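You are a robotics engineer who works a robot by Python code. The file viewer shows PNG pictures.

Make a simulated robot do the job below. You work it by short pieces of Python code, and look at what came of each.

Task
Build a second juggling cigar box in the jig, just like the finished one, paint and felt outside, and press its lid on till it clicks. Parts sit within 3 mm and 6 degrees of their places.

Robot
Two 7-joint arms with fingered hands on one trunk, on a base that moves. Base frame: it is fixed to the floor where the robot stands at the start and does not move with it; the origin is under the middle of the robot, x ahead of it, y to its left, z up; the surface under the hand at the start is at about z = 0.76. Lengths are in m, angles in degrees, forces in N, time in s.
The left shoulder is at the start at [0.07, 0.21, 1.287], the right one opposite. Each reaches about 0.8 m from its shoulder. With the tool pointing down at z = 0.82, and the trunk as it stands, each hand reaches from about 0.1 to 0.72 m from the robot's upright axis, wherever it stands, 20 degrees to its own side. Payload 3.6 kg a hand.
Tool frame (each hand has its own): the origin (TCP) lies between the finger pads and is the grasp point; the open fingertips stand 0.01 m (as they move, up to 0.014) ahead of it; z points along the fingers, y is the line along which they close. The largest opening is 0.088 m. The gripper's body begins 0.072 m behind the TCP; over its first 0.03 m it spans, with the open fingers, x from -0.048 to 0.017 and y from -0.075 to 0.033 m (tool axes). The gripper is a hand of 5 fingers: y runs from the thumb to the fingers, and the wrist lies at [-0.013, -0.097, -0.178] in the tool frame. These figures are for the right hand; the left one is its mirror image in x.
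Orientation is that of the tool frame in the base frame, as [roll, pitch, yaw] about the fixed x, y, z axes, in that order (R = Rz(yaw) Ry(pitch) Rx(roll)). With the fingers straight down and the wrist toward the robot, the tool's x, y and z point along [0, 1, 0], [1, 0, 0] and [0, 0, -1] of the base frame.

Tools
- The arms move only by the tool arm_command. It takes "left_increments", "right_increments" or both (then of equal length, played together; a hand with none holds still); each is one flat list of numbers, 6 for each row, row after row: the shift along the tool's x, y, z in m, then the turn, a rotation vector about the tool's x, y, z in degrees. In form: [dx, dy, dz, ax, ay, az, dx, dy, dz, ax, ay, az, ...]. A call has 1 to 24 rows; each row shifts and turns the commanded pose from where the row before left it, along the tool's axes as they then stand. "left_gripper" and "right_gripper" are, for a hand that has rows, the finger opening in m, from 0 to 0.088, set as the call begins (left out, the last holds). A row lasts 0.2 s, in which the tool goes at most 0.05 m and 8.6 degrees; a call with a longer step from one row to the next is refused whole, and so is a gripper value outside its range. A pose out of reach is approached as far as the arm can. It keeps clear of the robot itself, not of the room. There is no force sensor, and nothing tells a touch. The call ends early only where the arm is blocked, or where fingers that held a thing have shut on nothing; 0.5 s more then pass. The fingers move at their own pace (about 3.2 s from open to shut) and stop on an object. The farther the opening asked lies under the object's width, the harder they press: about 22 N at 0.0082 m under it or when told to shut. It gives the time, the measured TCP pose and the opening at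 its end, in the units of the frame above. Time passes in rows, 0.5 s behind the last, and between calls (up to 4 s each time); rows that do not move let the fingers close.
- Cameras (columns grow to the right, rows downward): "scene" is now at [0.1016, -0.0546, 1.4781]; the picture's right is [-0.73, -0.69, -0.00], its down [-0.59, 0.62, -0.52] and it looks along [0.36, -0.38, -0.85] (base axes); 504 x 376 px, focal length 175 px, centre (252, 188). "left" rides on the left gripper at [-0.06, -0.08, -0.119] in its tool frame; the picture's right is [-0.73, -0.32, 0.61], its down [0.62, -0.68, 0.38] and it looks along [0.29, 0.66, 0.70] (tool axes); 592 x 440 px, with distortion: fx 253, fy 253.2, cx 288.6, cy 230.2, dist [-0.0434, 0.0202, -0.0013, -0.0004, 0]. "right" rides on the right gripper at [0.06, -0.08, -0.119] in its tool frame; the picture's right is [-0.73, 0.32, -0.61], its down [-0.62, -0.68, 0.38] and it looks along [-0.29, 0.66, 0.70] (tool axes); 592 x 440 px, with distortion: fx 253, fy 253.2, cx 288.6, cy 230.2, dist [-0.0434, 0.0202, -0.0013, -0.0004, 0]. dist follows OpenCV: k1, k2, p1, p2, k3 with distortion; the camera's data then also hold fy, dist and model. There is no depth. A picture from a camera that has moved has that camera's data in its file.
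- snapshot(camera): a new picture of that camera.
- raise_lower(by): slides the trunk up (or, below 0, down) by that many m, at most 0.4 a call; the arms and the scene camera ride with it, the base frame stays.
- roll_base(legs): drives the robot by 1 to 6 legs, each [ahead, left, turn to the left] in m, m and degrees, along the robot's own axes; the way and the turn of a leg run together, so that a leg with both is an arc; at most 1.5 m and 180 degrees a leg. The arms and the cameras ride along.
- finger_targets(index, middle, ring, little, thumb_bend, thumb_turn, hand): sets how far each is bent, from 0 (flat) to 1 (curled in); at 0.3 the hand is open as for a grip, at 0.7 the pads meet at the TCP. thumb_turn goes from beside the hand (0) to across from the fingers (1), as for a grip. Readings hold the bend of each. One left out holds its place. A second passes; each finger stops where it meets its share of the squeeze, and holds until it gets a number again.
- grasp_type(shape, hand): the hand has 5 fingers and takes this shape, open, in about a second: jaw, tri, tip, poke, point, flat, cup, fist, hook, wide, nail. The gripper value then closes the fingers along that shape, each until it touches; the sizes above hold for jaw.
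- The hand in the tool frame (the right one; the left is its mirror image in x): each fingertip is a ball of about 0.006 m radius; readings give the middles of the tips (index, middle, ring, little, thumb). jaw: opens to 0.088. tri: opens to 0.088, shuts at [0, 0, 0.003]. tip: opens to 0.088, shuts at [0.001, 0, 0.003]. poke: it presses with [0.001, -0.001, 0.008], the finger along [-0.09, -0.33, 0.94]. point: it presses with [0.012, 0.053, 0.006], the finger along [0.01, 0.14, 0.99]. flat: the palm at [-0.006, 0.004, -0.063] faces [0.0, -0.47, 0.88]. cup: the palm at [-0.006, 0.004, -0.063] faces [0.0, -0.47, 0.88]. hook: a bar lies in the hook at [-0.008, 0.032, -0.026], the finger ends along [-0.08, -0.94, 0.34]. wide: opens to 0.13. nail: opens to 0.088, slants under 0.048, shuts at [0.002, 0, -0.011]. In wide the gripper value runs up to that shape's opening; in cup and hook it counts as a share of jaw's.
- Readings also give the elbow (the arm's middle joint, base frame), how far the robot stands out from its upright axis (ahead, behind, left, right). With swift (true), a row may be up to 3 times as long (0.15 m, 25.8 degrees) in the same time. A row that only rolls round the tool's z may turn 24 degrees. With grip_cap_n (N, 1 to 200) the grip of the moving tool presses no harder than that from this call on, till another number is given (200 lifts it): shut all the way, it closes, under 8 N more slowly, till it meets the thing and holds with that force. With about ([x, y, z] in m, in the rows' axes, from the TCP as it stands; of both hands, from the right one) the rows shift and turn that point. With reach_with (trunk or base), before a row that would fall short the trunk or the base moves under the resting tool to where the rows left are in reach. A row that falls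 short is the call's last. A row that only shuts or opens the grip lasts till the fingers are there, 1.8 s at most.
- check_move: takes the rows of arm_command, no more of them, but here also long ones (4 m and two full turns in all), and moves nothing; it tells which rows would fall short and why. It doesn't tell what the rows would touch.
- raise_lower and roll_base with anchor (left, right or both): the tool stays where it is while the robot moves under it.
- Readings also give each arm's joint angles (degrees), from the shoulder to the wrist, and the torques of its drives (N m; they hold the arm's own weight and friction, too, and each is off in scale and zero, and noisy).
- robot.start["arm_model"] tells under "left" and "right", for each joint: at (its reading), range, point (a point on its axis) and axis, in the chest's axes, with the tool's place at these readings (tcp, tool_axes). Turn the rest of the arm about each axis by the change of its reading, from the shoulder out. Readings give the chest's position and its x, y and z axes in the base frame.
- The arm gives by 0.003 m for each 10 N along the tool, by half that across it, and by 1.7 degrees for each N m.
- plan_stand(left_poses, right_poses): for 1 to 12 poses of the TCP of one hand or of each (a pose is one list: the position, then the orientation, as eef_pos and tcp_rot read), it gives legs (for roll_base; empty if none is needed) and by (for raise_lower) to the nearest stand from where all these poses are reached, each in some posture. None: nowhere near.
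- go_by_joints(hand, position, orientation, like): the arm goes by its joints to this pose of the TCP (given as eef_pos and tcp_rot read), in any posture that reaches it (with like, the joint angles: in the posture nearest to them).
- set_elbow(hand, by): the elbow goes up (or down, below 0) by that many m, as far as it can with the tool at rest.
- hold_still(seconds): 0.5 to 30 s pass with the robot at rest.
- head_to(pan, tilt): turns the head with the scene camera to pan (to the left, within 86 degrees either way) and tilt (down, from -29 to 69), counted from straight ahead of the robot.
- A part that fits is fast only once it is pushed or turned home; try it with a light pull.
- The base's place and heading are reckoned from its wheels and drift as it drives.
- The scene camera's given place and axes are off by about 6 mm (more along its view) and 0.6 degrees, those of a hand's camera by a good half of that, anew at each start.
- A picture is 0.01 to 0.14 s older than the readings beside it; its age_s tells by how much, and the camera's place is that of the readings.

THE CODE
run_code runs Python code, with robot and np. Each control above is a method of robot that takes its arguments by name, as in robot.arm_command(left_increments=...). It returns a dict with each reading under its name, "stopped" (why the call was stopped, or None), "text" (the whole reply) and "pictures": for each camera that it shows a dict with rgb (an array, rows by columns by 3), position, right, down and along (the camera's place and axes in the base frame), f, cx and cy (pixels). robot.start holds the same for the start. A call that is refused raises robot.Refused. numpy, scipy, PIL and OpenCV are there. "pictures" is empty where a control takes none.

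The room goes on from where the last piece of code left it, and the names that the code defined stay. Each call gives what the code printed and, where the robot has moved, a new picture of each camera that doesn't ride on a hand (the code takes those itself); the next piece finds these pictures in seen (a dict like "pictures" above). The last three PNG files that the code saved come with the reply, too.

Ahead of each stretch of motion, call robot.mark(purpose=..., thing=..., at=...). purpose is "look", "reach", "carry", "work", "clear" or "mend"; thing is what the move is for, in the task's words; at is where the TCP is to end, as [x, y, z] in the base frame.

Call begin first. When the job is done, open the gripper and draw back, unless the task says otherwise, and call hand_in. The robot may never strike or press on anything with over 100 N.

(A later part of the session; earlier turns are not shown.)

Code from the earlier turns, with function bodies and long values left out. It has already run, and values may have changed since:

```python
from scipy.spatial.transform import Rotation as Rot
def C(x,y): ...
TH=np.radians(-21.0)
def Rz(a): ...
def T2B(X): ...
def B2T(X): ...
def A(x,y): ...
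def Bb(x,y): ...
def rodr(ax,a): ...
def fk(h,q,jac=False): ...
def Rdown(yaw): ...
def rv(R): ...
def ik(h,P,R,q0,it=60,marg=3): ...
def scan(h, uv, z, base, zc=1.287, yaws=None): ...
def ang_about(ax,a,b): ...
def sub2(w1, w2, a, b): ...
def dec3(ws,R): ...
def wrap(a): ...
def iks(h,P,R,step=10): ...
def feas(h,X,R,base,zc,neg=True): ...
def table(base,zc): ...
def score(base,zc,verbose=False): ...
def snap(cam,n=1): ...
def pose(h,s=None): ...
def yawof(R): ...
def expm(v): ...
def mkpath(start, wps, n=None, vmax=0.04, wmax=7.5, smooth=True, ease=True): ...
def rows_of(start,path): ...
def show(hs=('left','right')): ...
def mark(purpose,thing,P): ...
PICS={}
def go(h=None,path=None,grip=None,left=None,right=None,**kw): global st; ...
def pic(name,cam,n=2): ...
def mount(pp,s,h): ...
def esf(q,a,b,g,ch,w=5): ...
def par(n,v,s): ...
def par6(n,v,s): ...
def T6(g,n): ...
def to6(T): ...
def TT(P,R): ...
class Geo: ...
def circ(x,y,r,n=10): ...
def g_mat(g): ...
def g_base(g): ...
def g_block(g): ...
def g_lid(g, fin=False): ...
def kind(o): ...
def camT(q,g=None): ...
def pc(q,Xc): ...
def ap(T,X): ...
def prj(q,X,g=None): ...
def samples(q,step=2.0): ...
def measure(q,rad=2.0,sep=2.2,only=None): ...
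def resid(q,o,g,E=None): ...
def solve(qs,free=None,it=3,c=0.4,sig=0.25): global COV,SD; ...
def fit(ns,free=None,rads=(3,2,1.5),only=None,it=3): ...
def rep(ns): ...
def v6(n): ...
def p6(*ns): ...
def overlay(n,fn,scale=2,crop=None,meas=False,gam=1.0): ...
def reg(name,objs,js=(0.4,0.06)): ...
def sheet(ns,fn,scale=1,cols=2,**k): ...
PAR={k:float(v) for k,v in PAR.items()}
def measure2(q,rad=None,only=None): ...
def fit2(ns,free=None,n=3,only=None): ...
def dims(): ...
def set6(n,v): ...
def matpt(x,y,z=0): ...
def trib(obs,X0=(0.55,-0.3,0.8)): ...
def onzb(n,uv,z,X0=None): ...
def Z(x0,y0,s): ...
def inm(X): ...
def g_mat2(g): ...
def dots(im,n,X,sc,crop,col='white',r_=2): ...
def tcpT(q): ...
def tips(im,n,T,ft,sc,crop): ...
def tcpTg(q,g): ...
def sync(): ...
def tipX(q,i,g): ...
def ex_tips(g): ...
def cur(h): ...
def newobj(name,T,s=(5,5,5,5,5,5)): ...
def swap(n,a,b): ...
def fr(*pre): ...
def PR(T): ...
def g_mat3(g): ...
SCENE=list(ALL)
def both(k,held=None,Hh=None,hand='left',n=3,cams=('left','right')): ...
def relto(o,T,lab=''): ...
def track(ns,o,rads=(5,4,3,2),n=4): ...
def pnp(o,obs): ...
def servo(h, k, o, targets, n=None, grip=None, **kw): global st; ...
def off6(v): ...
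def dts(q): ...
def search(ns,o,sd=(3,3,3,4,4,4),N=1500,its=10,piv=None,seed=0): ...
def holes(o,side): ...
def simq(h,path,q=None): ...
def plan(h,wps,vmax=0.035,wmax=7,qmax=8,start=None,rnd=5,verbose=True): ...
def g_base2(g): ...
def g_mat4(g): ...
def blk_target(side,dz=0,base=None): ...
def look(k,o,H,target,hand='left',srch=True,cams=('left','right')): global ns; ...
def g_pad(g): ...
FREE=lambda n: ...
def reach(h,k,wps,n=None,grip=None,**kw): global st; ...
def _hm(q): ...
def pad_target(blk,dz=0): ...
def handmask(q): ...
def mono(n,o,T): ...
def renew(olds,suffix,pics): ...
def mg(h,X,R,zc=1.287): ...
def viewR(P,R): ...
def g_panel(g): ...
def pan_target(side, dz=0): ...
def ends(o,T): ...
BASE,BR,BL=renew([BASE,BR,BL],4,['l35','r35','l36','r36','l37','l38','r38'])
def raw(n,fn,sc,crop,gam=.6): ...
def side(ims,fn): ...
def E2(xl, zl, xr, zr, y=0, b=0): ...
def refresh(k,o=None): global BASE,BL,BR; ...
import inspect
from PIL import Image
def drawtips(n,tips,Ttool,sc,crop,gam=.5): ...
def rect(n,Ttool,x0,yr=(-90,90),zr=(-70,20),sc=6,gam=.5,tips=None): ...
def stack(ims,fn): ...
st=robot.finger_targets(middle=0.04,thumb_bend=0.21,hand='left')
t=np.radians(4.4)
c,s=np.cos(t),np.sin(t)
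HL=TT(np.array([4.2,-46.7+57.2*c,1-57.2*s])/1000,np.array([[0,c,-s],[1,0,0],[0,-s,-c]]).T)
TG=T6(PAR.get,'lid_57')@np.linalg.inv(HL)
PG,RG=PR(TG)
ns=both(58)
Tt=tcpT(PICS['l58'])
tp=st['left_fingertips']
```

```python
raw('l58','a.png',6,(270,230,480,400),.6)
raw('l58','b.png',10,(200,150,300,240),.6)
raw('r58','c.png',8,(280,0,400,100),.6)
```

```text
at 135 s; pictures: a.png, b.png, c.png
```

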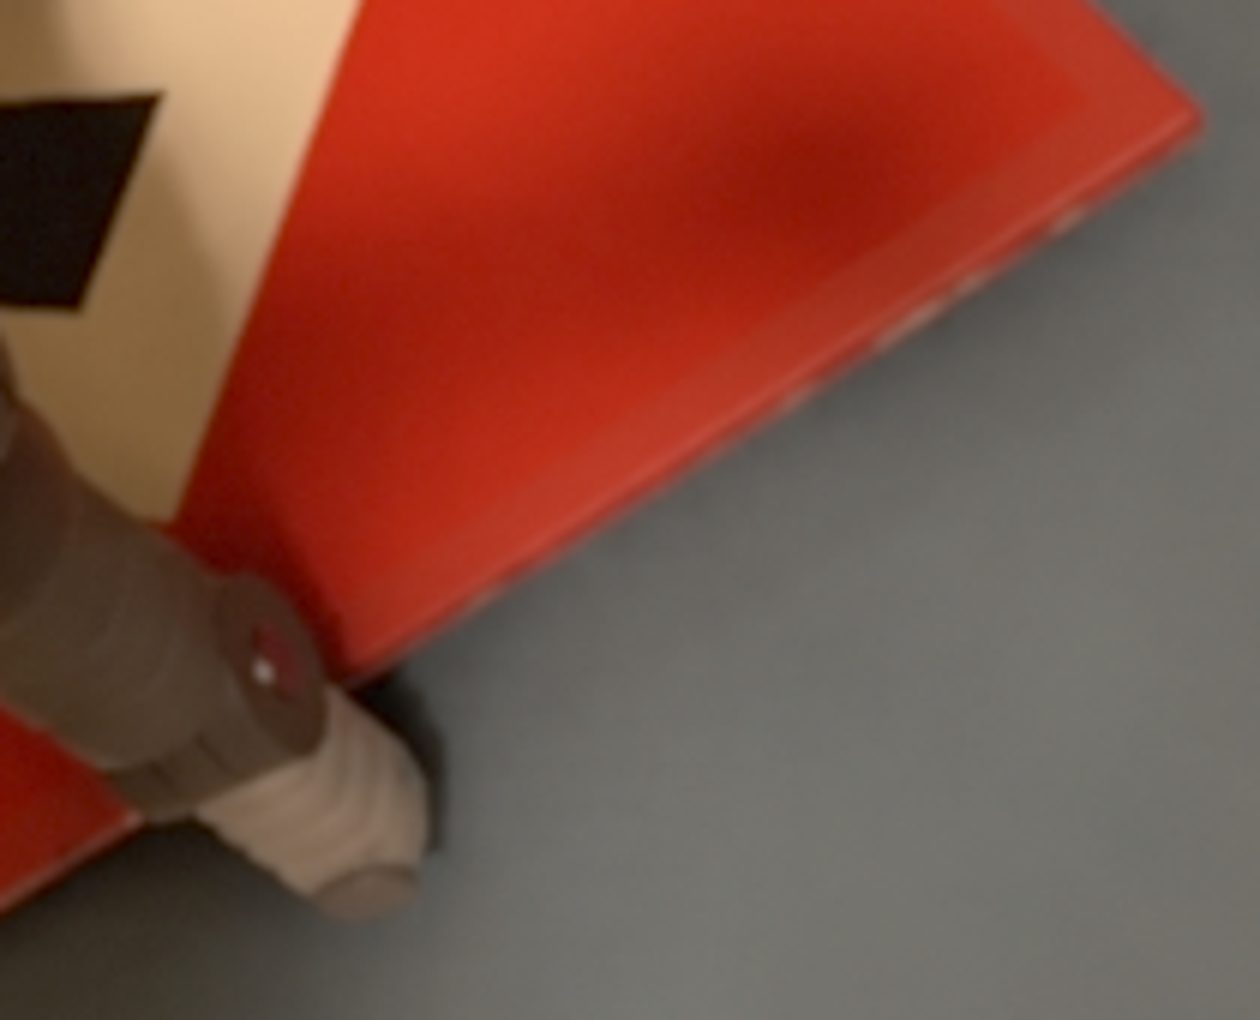

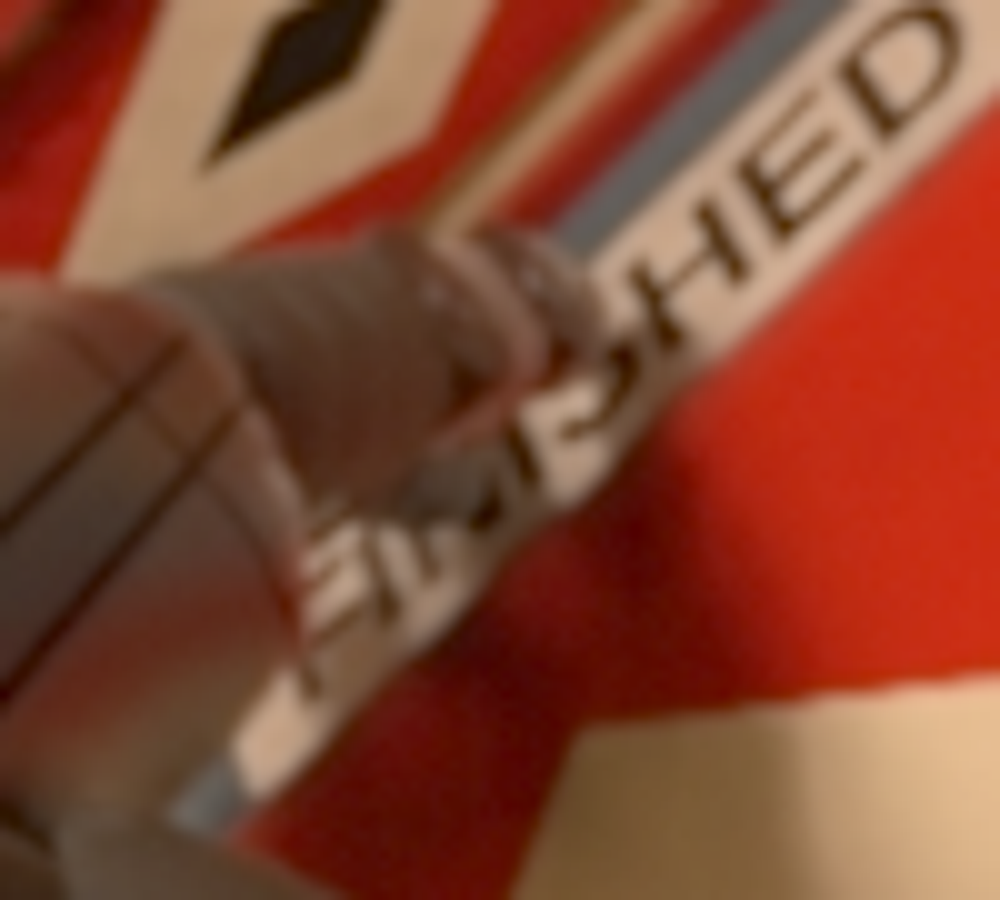

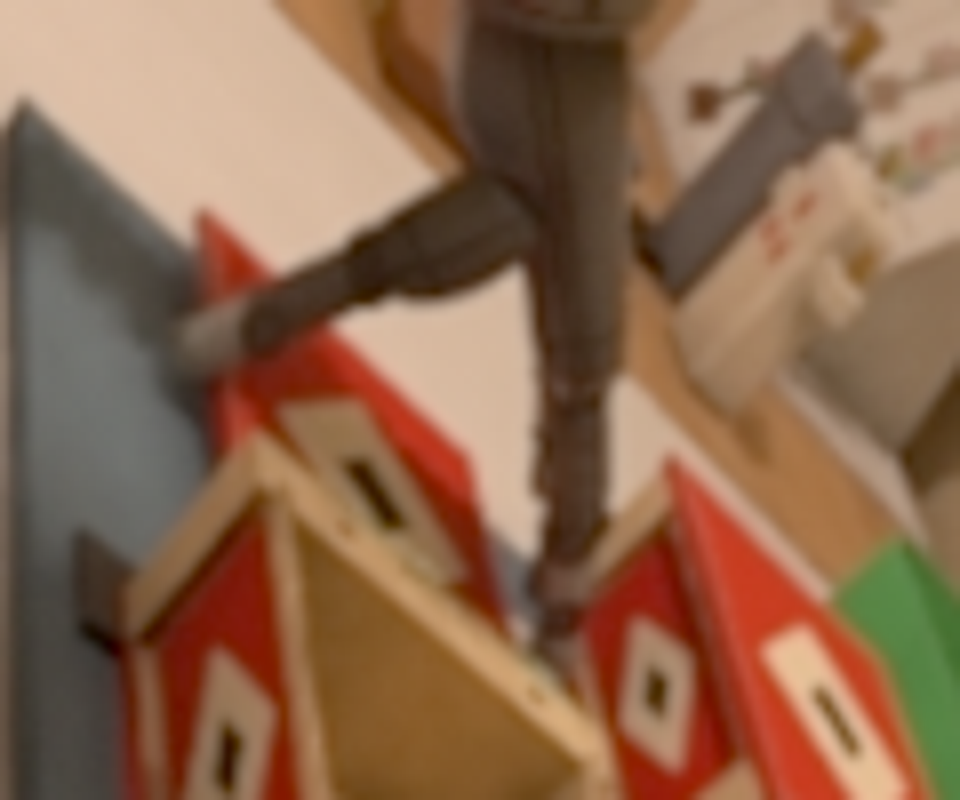

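```python
st=robot.arm_command(left_increments=[0,0,0.001,0,0,0],grip_cap_n=12)
st=robot.finger_targets(index=0.18,middle=0.2,ring=0.18,thumb_bend=0.28,hand='left')
show(['left']);tp=st['left_fingertips'];print(tp,st['left_bend'])
SCENE.remove('lid_57')
TL0=T6(PAR.get,'lid_57')
ns=both(59,'lid_59',HL);set6('lid_59',to6(TL0))
track(ns,'lid_59',rads=(5,4,3,2));relto('lid_59',TL0)
Tt=tcpT(PICS['l59']);print(ap(np.linalg.inv(T6(PAR.get,'lid_59'))@Tt,np.array(tp)+[0,0,.004])*1000)
overlay('l59','a.png',2,gam=.6);raw('r59','c.png',8,(280,0,400,100),.6)
```

```text
t 136.7 stopped None chest [0.0011, -0.3365, 1.2876]
left [0.5059 0.0224 0.7791] yaw 0.5 z [-0.0716  0.0063 -0.9974] w 0.1116 q [-37.6, 38.1, 9.1, 106.5, 23.3, -40.1, 25.1] tau [-0.83, 5.45, 3.48, 1.68, 0.07, -0.17, 0.16]
[[-0.0066, 0.0715, -0.0105], [0.0098, 0.0734, -0.004], [0.0251, 0.0707, -0.0098], [0.0454, 0.0637, -0.031], [-0.0054, -0.0544, 0.0006]] [0.1, 0.14, 0.13, 0.0, 0.2, 0.94]
l59 mat:223/0.51 base2_53:73/1.88 fin:449/0.20 blkL_53:168/0.16 lid_59:563/0.57
r59 mat:145/0.12 base2_53:42/0.44 fin:138/0.35 blkR_53:86/0.14 blkL_53:80/0.16 lid_59:51/0.22
 lid_59 rel [ 0.75 -1.2   0.07 -0.41  0.24  1.13] +- [0.09 0.06 0.1  0.07 0.1  0.08]
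[[ 61.5061 -10.8033  -0.128 ]
 [ 63.4107   5.6414  -6.5128]
 [ 61.5239  20.9139  -0.3313]
 [ 56.5193  41.0548  21.5736]
 [-64.7758  -6.1286  -2.676 ]]
at 137 s; pictures: scene, a.png, c.png
```

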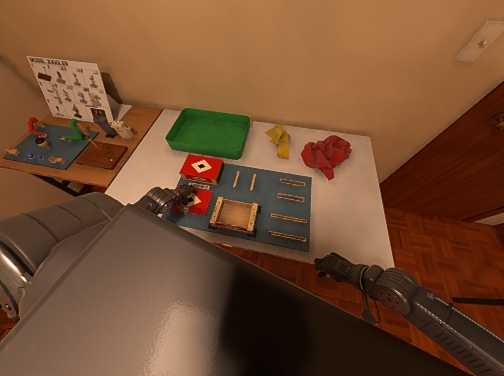

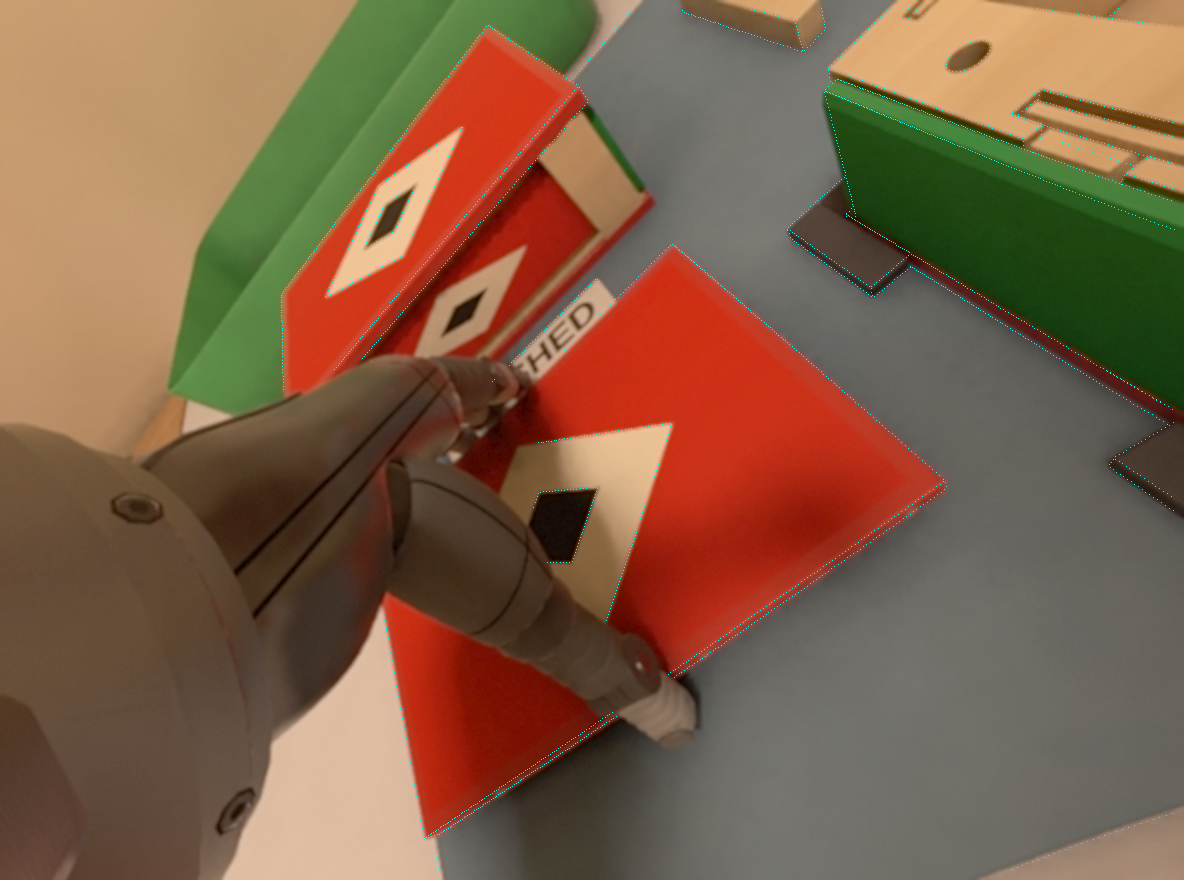

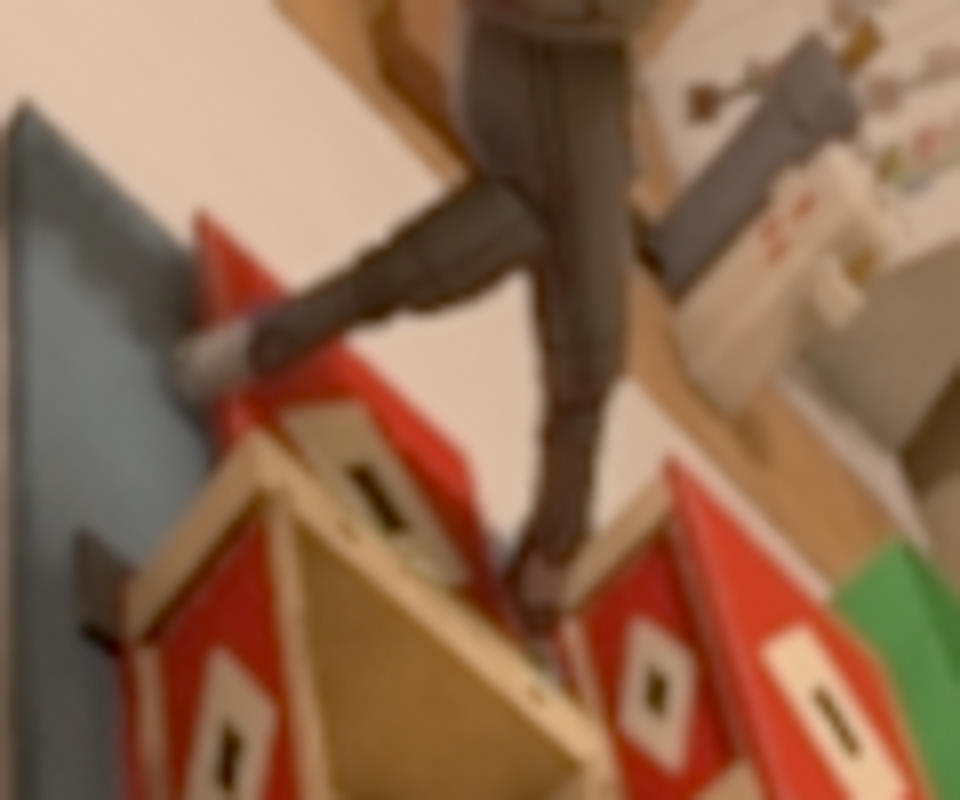

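```python
HL=np.linalg.inv(Tt)@T6(PAR.get,'lid_59')
def lid_target():
    a,b=T6(PAR.get,BR),T6(PAR.get,BL);d=b[:3,3]-a[:3,3];c=(a[:3,3]+b[:3,3])/2;yaw=np.degrees(np.arctan2(-d[0],d[1]))
    return off6([c[0]*1000,c[1]*1000,822.6,0,0,yaw])
print(to6(lid_target()));p6(BR);p6(BL);p6(BASE)
mark('carry','lid',PR(lid_target()@np.linalg.inv(HL))[0])
P,R=pose('left')
go('left',[(P+[0,0,z],R) for z in(0.001,0.004,0.009,0.015)]);show(['left']);tp=st['left_fingertips'];print(tp,st['left_bend'])
look(60,'lid_60',HL,TL0)
Tt=tcpT(PICS['l60']);print(ap(np.linalg.inv(T6(PAR.get,'lid_60'))@Tt,np.array(tp)+[0,0,.004])*1000)
overlay('l60','a.png',2,gam=.6);raw('r60','c.png',8,(280,0,400,100),.6)
```

```text
[ 484.4698 -188.1926  822.6       0.        0.        0.5666]
 blkR_53 [ 485.2  -261.67  773.59    0.      0.    -89.53] +- [0 0 0 0 0 0]
 blkL_53 [ 483.74 -114.72  773.63    0.      0.     90.12] +- [0 0 0 0 0 0]
base2_53 [ 484.87 -187.97  767.69    0.      0.      0.68] +- [0 0 0 0 0 0]
t 138.1 stopped None chest [0.0015, -0.3364, 1.2879]
left [0.5032 0.0221 0.7921] yaw 0.6 z [-0.0768  0.0062 -0.997 ] w 0.0934 q [-39.3, 39.4, 10.3, 109.4, 23.6, -41.9, 26.9] tau [-0.26, 6.21, 5.62, 2.65, -0.16, 0.42, 0.05]
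[[-0.0066, 0.0667, -0.0079], [0.0087, 0.0657, 0.0001], [0.0242, 0.0661, -0.0068], [0.0454, 0.0637, -0.031], [-0.0042, -0.0408, 0.0047]] [0.16, 0.18, 0.16, 0.0, 0.33, 0.99]
search [ -6.2   0.6 -13.9  -0.1  -0.4   0.9] cost 0.61
l60 mat:299/0.18 base2_53:62/2.24 fin:405/0.19 blkL_53:213/0.18 lid_60:513/0.24
r60 mat:147/0.13 base2_53:43/0.49 fin:137/0.33 blkR_53:86/0.13 blkL_53:78/0.16 lid_60:76/0.41
slip lid_60 rel [ -5.96   0.2  -13.52   0.08  -0.34   0.84] +- [0.1  0.06 0.11 0.08 0.1  0.09]
 lid_60 rel [-6.24 -1.96 -0.2  -0.37  0.09  2.25] +- [0.1  0.06 0.11 0.08 0.1  0.09]
[[ 62.4006 -11.7291  10.7776]
 [ 61.4628   3.7195   3.0608]
 [ 63.0134  19.0829  10.1024]
 [ 63.2722  39.9907  34.6714]
 [-45.5362  -4.7424   6.1304]]
at 138 s; pictures: scene, a.png, c.png
```

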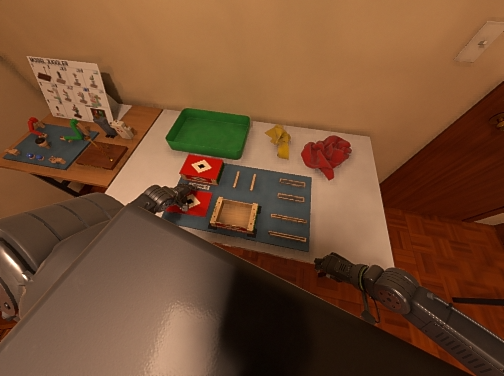

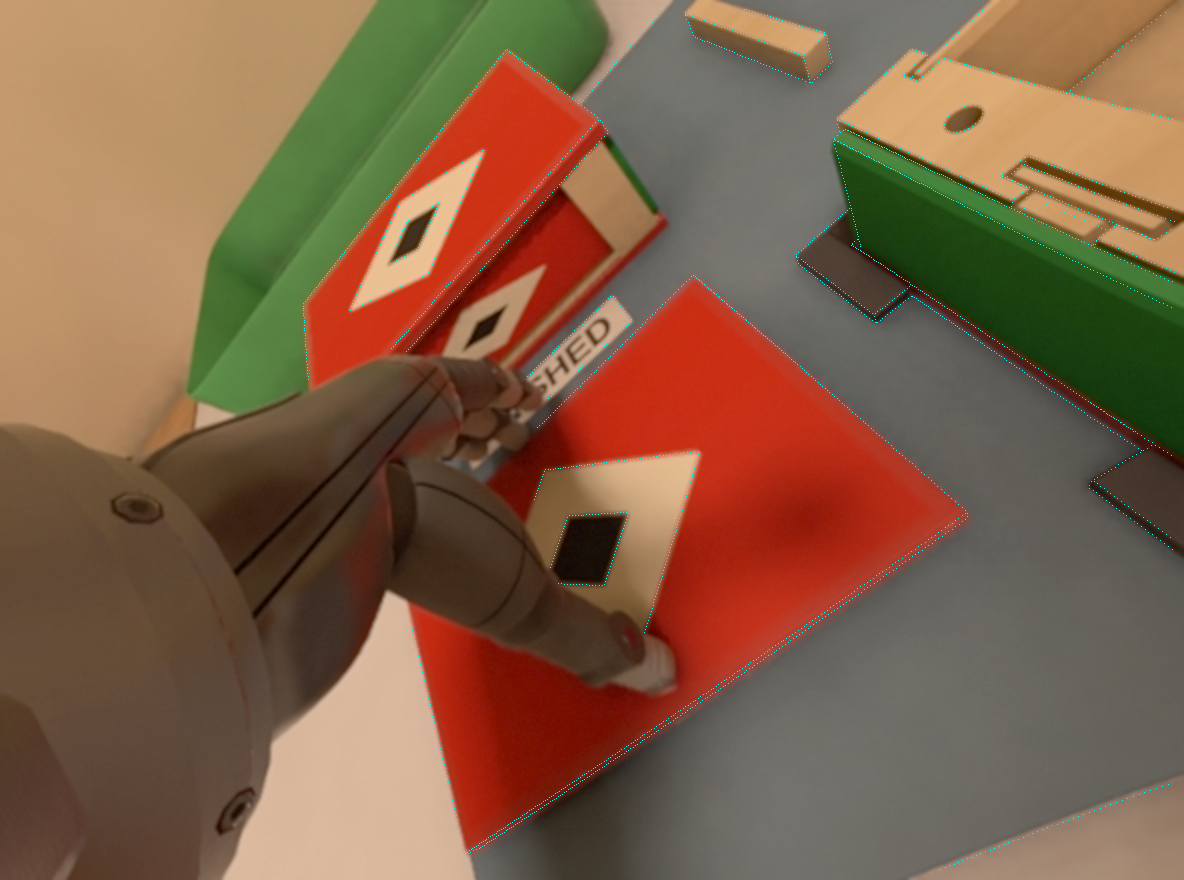

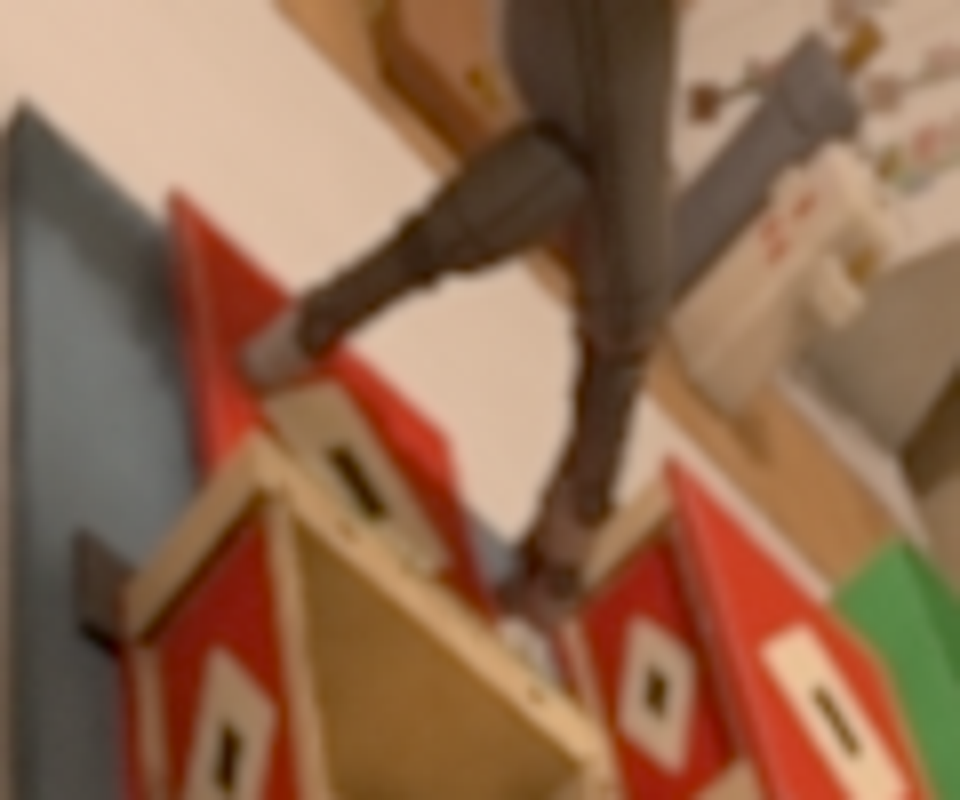

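```python
ims=[];ims2=[]
for k in(58,59,60):
    T_=tcpT(PICS['l%d'%k]);t_=np.array(PICS['l%d'%k]['st']['left_fingertips'])+[0,0,.004]
    ims.append(rect('l%d'%k,T_,t_[4][0]*1000-8,yr=(-80,-10),tips=[t_[4]]));ims2.append(rect('r%d'%k,T_,t_[4][0]*1000,yr=(-80,-10),tips=[t_[4]]))
side(ims,'a.png');side(ims2,'b.png');stack([Image.open('a.png'),Image.open('b.png')],'a.png')
ims=[]
for k in(59,60):
    T_=tcpT(PICS['l%d'%k]);t_=np.array(PICS['l%d'%k]['st']['left_fingertips'])+[0,0,.004]
    ims.append(rect('r%d'%k,T_,-6,yr=(10,100),tips=list(t_[:3])))
side(ims,'b.png')
```

```text
at 138 s; pictures: a.png, b.png
```

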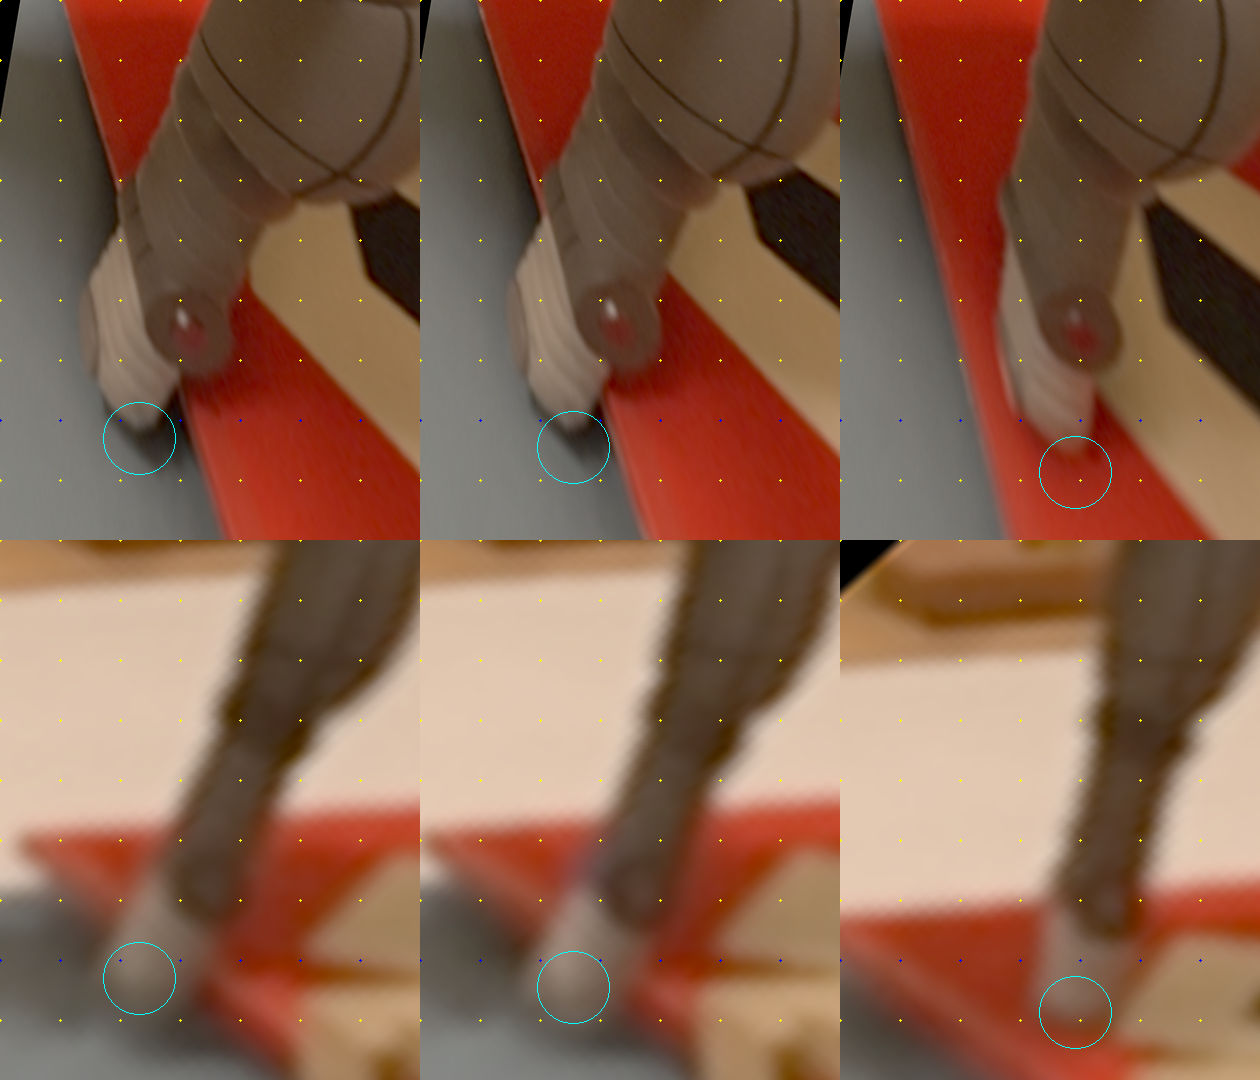

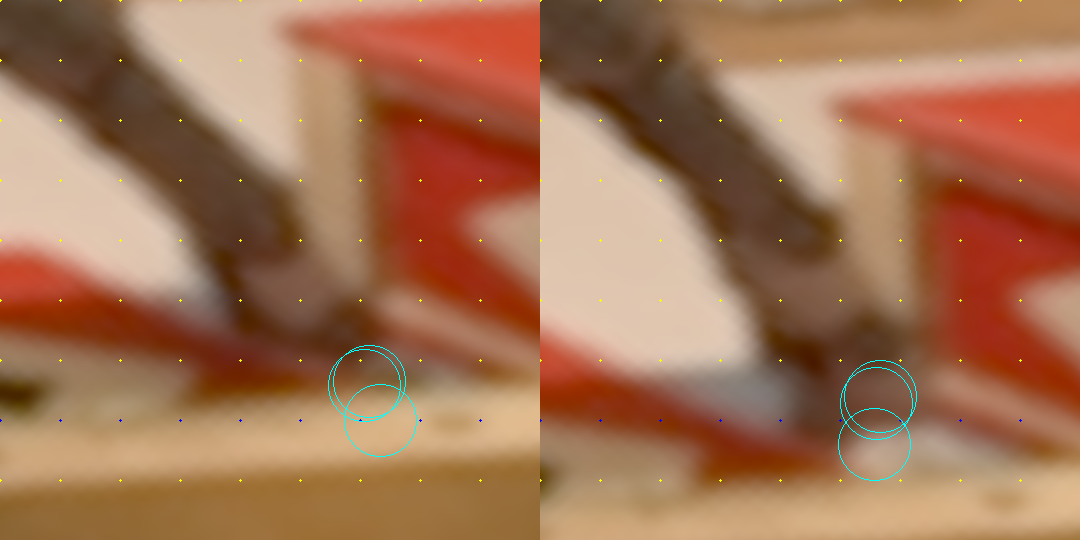

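```python
TL=off6([*v6('lid_60')[:2],780.2,0,0,v6('lid_60')[5]]);print(to6(TL))
def Rt(ax,deg): return Rot.from_euler(ax,deg,degrees=True).as_matrix()
ZO=np.array([0,0,.004])
def right_in_lid(gap,yaw=80,lean=20,w=0.065,h=-3.5):
    R=Rdown(yaw)@Rt('x',-lean);tip=np.array([0,-(w/2+.0065),.002])+ZO
    return TT(np.array([0,-87.4-6.5-gap,h])/1000-R@tip,R)
def left_in_lid(gap,yaw=2.5,roll=8,h=-3.0):
    R=Rdown(yaw)@Rt('y',-roll);tip=np.array([-.0025,0,.0025])+ZO
    return TT(np.array([0,87.4+7+gap,h])/1000-R@tip,R)
print(PR(right_in_lid(0)),PR(left_in_lid(0)))
TB=lid_target();up=lambda z:TT(np.array([0,0,z]),np.eye(3))
for yaw,lean in[(90,20),(80,20),(70,20),(80,25),(70,25),(60,25)]:
    G=right_in_lid(0,yaw,lean)
    wps=[PR(up(.085)@TL@G),PR(TL@G),PR(up(.065)@TL@G),PR(up(.02)@TB@G),PR(TB@G)]
    r=robot.check_move(right_increments=rows_of(pose('right'),wps))
    Q=simq('right',[pose('right')]+mkpath(pose('right'),wps[:2],vmax=.005,wmax=1))
    print(yaw,lean,r['text'][:400].replace('\n',' | '),np.round(Q[-1]))
G=left_in_lid(0)
wps=[PR(up(.04)@TL@G),PR(TL@G),PR(up(.065)@TL@G),PR(up(.02)@TB@G),PR(TB@G)]
r=robot.check_move(left_increments=rows_of(pose('left'),wps));print(r['text'])
for i in range(1,6): print(np.round(simq('left',[pose('left')]+mkpath(pose('left'),wps[:i],vmax=.005,wmax=1))[-1]))
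print([ (j['range']) for j in robot.start['arm_model']['right']['joints']] if 'joints' in robot.start['arm_model']['right'] else robot.start['arm_model']['right'])
```

```text
[509.2066  24.2475 780.2      0.       0.       3.1634]
(array([ 0.006 , -0.0598,  0.0155]), array([[-0.9848,  0.1632,  0.0594],
       [ 0.1736,  0.9254,  0.3368],
       [ 0.    ,  0.342 , -0.9397]])) (array([-0.0001,  0.0978,  0.0031]), array([[-0.0432,  0.999 ,  0.0061],
       [ 0.9893,  0.0436, -0.139 ],
       [-0.1392,  0.    , -0.9903]]))
90 20 right hand would fall short: row 1, 2, 3, 4 (row 1: the arm would meet the robot's body; short by 0.052 m and 3.0 degrees; another posture of the arm reaches the last pose; with reach_with the robot looks for a place from which the rows are in reach) | right fingertips at the last pose, as now bent (base frame): [[0.363, -0.385, 0.841], [0.376, -0.391, 0.842], [0.376, -0.431, 0.88], [0.385, -0.437,  [  60.  -23.  147.    2.  -44.  -76. -167.]
80 20 right hand would fall short: row 1, 2, 3 (row 1: the arm would meet the robot's body; short by 0.043 m and 2.0 degrees; another posture of the arm reaches the last pose; with reach_with the robot looks for a place from which the rows are in reach) | right fingertips at the last pose, as now bent (base frame): [[0.372, -0.388, 0.841], [0.384, -0.395, 0.842], [0.377, -0.435, 0.88], [0.384, -0.443, 0.8 [ 122.  147. -147.  144.   66.  -81.  -82.]
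70 20 right hand would fall short: row 1, 2, 3 (row 1: the arm would meet the robot's body; short by 0.024 m and 1.0 degrees; another posture of the arm reaches the last pose; with reach_with the robot looks for a place from which the rows are in reach) | right fingertips at the last pose, as now bent (base frame): [[0.38, -0.392, 0.841], [0.39, -0.401, 0.842], [0.377, -0.439, 0.88], [0.382, -0.448, 0.886 [  46.  -23. -113.   42.  164.   -3. -105.]
80 25 right hand would fall short: row 1, 2, 3 (row 1: the arm would meet the robot's body; short by 0.034 m and 2.0 degrees; another posture of the arm reaches the last pose; with reach_with the robot looks for a place from which the rows are in reach) | right fingertips at the last pose, as now bent (base frame): [[0.371, -0.39, 0.845], [0.383, -0.397, 0.846], [0.374, -0.439, 0.881], [0.381, -0.448, 0.8 [ 21. -23. -50.  35.  56. -35. -71.]
70 25 right hand would fall short: row 1, 2, 3 (row 1: the arm would meet the robot's body; short by 0.031 m and 2.0 degrees; another posture of the arm reaches the last pose; with reach_with the robot looks for a place from which the rows are in reach) | right fingertips at the last pose, as now bent (base frame): [[0.379, -0.394, 0.845], [0.389, -0.403, 0.846], [0.373, -0.443, 0.881], [0.379, -0.452, 0. [ 38. -23. -85.  35. 104. -11. -76.]
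60 25 right hand would fall short: row 1, 2, 3 (row 1: the arm would meet the robot's body; short by 0.024 m and 1.0 degrees; another posture of the arm reaches the last pose; with reach_with the robot looks for a place from which the rows are in reach) | right fingertips at the last pose, as now bent (base frame): [[0.385, -0.399, 0.845], [0.394, -0.41, 0.846], [0.372, -0.447, 0.881], [0.375, -0.457, 0.8 [ 32. -23. -90.  36.  31.  -0.   4.]
every row is in reach
left fingertips at the last pose, as now bent (base frame): [[0.483, -0.284, 0.834], [0.485, -0.269, 0.824], [0.491, -0.254, 0.83], [0.497, -0.231, 0.85], [0.381, -0.25, 0.823]]
[-57.  54.  22. 100.  54. -19.  20.]
[-48.  54.  11.  92.  55. -14.  18.]
[-62.  54.  28. 104.  55. -21.  21.]
[-40.  26.   7. 128.  11. -51.  35.]
[-40.  25.   5. 125.  10. -48.  34.]
{'at': [-53.12, 44.72, 72.45, 92.4, 89.32, -72.34, -42.8], 'range': [[-66.0, 170.0], [-23.0, 147.0], [-147.0, 147.0], [2.0, 144.0], [-164.0, 164.0], [-81.0, 81.0], [-172.0, 172.0]], 'point': [[0.0679, -0.14, 0.0005], [0.0679, -0.208, 0.0006], [0.0157, -0.2728, -0.0386], [-0.0854, -0.4438, -0.1253], [-0.032, -0.5254, -0.1206], [0.1146, -0.6535, -0.0847], [0.1478, -0.6536, -0.1285]], 'axis': [[0.0, -1.0, 0.0018], [-0.6014, 0.0014, 0.7989], [-0.5677, -0.7044, -0.4261], [-0.4039, -0.2127, 0.8897], [0.7405, -0.6471, 0.1815], [-0.5419, -0.7346, -0.4083], [0.6035, -0.0019, -0.7974]], 'slides': [False, False, False, False, False, False, False], 'tcp': [0.2119, -0.6413, -0.2623], 'tool_axes': [[0.0002, 1.0, -0.0023], [1.0, -0.0002, 0.0021], [0.0021, -0.0023, -1.0]], 'axn': [array([ 0.    , -1.    ,  0.0018]), array([-0.6014,  0.0014,  0.7989]), array([-0.5677, -0.7044, -0.4261]), array([-0.4039, -0.2127,  0.8897]), array([ 0.7405, -0.6471,  0.1815]), array([-0.5419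, -0.7346, -0.4083]), array([ 0.6035, -0.0019, -0.7974])]}
at 138 s; pictures: scene
```

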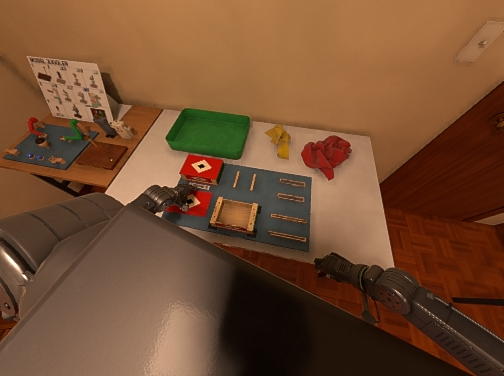

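```python
def pl6(T):
    P,R=PR(T);return [float(x) for x in list(T2B(P))+list(Rot.from_matrix(Rz(TH)@R).as_euler('xyz',degrees=True))]
for yaw,lean in[(80,20),(70,20),(60,20)]:
    GR_=right_in_lid(0,yaw,lean);GL_=left_in_lid(0)
    Ls=[up(.085)@TL,TL,up(.02)@TB,TB]
    r=robot.plan_stand(left_poses=[pl6(T@GL_) for T in Ls],right_poses=[pl6(T@GR_) for T in Ls]);print(yaw,r['text'])
import dis
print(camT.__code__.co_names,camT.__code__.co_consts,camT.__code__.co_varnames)
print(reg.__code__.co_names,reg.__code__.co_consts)
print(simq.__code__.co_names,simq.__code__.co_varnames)
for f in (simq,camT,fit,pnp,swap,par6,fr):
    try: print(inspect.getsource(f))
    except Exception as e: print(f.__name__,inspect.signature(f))
print(sorted({k.split('.')[0] for k in PAR if '.' in k and not k.startswith(('J','blk','pad','pan','base'))}))
print({k:v for k,v in PICS['l60'].items() if k in('stand','objs','cam','name','grp')},PICS['l60'].keys())
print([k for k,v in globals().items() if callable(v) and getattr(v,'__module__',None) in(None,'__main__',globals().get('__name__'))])
```

```text
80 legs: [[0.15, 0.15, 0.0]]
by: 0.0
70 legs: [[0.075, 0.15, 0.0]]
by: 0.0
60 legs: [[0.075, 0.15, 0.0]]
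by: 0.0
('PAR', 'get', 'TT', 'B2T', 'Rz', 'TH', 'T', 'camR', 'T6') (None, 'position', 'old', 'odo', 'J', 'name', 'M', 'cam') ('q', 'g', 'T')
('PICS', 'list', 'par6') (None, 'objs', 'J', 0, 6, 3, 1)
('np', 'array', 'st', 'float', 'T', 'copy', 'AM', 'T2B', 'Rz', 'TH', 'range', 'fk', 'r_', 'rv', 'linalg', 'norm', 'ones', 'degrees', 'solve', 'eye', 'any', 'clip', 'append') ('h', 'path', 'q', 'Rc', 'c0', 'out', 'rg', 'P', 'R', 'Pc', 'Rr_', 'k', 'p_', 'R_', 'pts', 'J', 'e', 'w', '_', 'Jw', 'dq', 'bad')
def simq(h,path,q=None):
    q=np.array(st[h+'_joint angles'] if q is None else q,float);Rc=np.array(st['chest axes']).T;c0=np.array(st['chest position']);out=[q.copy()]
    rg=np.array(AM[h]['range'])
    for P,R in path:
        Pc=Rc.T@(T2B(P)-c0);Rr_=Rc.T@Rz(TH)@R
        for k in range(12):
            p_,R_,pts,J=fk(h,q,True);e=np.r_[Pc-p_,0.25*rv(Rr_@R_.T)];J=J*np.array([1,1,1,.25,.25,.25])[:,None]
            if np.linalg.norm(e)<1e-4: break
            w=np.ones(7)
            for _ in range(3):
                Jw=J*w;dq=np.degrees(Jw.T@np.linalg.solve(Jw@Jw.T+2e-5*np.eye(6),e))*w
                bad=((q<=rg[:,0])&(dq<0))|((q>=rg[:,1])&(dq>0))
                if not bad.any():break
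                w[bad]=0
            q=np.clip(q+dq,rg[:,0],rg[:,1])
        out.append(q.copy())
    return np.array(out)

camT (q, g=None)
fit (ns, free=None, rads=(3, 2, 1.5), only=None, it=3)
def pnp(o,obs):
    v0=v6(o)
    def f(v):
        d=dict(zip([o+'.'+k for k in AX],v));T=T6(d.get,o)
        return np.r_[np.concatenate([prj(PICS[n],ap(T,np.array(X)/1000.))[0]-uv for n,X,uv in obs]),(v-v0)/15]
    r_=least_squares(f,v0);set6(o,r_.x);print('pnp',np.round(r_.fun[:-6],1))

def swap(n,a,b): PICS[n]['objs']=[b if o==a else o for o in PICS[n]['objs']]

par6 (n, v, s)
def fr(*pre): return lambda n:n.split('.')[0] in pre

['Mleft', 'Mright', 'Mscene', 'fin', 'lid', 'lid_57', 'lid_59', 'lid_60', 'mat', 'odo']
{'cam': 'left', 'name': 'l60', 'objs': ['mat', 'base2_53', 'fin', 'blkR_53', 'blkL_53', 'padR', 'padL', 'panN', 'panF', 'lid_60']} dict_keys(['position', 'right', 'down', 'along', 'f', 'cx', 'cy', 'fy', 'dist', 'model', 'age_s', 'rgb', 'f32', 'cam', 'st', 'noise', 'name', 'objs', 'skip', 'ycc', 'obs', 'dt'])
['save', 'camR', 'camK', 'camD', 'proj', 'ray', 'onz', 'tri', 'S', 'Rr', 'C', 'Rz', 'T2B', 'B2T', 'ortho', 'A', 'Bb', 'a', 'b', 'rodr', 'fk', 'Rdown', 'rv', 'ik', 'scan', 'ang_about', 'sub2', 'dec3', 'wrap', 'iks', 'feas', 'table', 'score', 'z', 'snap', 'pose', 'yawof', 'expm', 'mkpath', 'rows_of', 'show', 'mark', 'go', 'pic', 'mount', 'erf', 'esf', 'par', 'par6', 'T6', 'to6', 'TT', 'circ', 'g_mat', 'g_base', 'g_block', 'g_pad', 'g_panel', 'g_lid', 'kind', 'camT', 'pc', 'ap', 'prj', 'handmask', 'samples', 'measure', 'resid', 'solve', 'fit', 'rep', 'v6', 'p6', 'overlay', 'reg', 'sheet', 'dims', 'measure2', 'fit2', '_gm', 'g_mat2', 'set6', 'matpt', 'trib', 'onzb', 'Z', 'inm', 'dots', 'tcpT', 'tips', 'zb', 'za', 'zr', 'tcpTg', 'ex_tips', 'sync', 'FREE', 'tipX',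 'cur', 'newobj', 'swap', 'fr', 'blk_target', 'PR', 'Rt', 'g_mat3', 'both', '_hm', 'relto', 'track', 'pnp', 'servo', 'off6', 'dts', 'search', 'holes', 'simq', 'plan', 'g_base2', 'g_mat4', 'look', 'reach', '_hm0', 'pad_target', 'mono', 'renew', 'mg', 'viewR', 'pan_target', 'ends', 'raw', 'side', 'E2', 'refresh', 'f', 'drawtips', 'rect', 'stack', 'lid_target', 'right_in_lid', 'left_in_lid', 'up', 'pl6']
at 138 s; pictures: scene
```

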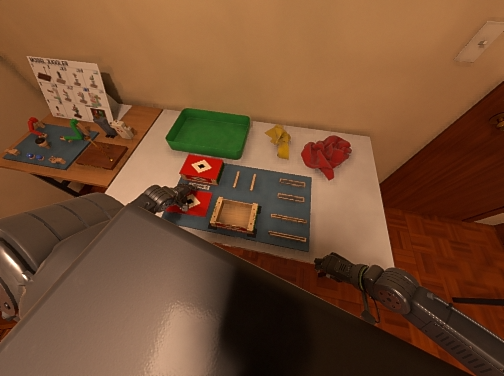

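```python
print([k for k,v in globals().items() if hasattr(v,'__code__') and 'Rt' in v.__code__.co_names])
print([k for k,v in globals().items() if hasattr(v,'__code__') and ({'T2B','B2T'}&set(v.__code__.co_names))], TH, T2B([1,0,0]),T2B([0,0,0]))
import copy
st0=st
def test(du,dv,dh,yaw=80,lean=20):
    global st
    s=dict(st0);Rc=np.array(st0['chest axes']).T;c0=np.array(st0['chest position'])
    s['chest axes']=(Rt('z',dh)@Rc).T.tolist();s['chest position']=(c0+T2B([du,dv,0])).tolist()
    cT=B2T(c0);print('stand',du,dv,dh,yaw)
    try:
        st=s
        for h,G in(('right',right_in_lid(0,yaw,lean)),('left',left_in_lid(0))):
            P,R=pose(h,st0);s0=(cT+[du,dv,0]+Rt('z',dh)@(P-cT),Rt('z',dh)@R)
            wps=[PR(up(.085)@TL@G),PR(TL@G),PR(up(.065)@TL@G),PR(TB@G)];q=None;cur_=s0
            for i,w in enumerate(wps):
                Q=simq(h,[cur_]+mkpath(cur_,[w],vmax=.005,wmax=1),q);q=Q[-1];cur_=w
                if i in(1,3): print('  ',h,np.round(q),'min|q6|',np.round(abs(Q[:,5]).min()),'elbow',np.round(fk(h,q,True)[2][3],3))
    finally: st=st0
for c in[(0.02,0.16,0),(0.02,0.2,0),(0.02,0.2,10),(0.0,0.23,13)]:
    test(*c)
test(0.02,0.2,10,70)
```

```text
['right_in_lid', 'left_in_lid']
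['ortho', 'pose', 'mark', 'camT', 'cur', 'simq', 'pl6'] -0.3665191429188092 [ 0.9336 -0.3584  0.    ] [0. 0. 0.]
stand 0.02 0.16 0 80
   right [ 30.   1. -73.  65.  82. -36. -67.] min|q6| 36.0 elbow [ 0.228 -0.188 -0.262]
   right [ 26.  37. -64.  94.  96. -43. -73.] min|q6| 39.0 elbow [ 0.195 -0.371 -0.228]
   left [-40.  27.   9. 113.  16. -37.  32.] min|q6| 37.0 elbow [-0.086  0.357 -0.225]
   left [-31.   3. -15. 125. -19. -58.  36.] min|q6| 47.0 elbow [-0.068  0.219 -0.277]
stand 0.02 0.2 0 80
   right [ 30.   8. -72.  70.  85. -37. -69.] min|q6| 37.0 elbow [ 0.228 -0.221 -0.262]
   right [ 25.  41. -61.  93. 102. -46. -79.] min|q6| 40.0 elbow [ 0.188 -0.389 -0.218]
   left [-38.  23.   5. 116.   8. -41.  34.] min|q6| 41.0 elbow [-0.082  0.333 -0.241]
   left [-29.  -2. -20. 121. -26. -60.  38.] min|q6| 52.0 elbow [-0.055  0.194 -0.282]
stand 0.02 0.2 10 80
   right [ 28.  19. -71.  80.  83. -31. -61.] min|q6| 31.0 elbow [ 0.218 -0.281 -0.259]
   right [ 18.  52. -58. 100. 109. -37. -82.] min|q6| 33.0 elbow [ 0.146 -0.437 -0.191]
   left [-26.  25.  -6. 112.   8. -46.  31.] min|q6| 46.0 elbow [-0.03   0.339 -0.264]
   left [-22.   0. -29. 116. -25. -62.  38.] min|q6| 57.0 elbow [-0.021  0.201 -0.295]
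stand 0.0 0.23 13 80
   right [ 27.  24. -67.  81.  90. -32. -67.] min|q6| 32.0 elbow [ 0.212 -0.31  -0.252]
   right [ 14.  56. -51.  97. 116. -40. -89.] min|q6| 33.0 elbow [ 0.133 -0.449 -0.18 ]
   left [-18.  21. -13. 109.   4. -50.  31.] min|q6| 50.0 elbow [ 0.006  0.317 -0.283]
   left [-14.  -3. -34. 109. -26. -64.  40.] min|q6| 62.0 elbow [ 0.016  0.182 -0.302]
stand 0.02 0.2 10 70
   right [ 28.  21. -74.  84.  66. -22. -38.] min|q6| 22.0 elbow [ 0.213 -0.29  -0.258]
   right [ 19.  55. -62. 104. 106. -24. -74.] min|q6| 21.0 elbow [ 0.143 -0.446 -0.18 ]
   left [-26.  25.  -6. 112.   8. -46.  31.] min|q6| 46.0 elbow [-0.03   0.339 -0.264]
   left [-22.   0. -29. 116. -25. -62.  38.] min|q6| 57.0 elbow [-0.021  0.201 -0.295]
at 138 s; pictures: none, as the robot has not moved
```

```python
P,R=pose('left');Ph=P+[0,0.02,0.04];Rh=PR(TL@left_in_lid(0))[1]
mark('mend','lid',Ph)
go('left',plan('left',[(P+[0,0,0.015],R),(Ph,Rh)],vmax=0.02))
mark('reach','lid',PR(TL@left_in_lid(0))[0])
st=robot.grasp_type(shape='jaw',hand='left')
st=robot.roll_base(legs=[[-0.025,0.19,8]],anchor='left');show();print(st['robot x, y, heading'])
ns=both(61)
for n in ns: PICS[n]['objs'].append('lid_60')
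overlay('l61','a.png',2,gam=.6);overlay('r61','b.png',2,gam=.6)
```

```text
rows 4 q end [-48.  41.  20. 113.  35. -35.  28.] min|q6| 35
t 145.3 stopped None chest [0.0754, -0.1609, 1.2864]
left [0.5059 0.043  0.8326] yaw 6.4 z [ 0.0174 -0.1398 -0.99  ] w 0.0828 q [-23.5, 16.4, -9.3, 122.4, -1.1, -59.8, 33.0] tau [2.17, 1.2, 1.77, 3.92, -0.16, 0.55, 0.05]
right [ 0.3693 -0.3044  0.8544] yaw 72.9 z [-0.0022 -0.0012 -1.    ] w 0.0184 q [15.1, 68.6, -67.5, 128.1, 53.7, -33.8, -23.6] tau [6.57, 6.82, 2.31, 3.32, 0.17, 0.6, 0.03]
[0.0719, -0.162, -25.6]
at 145 s; pictures: scene, a.png, b.png
```

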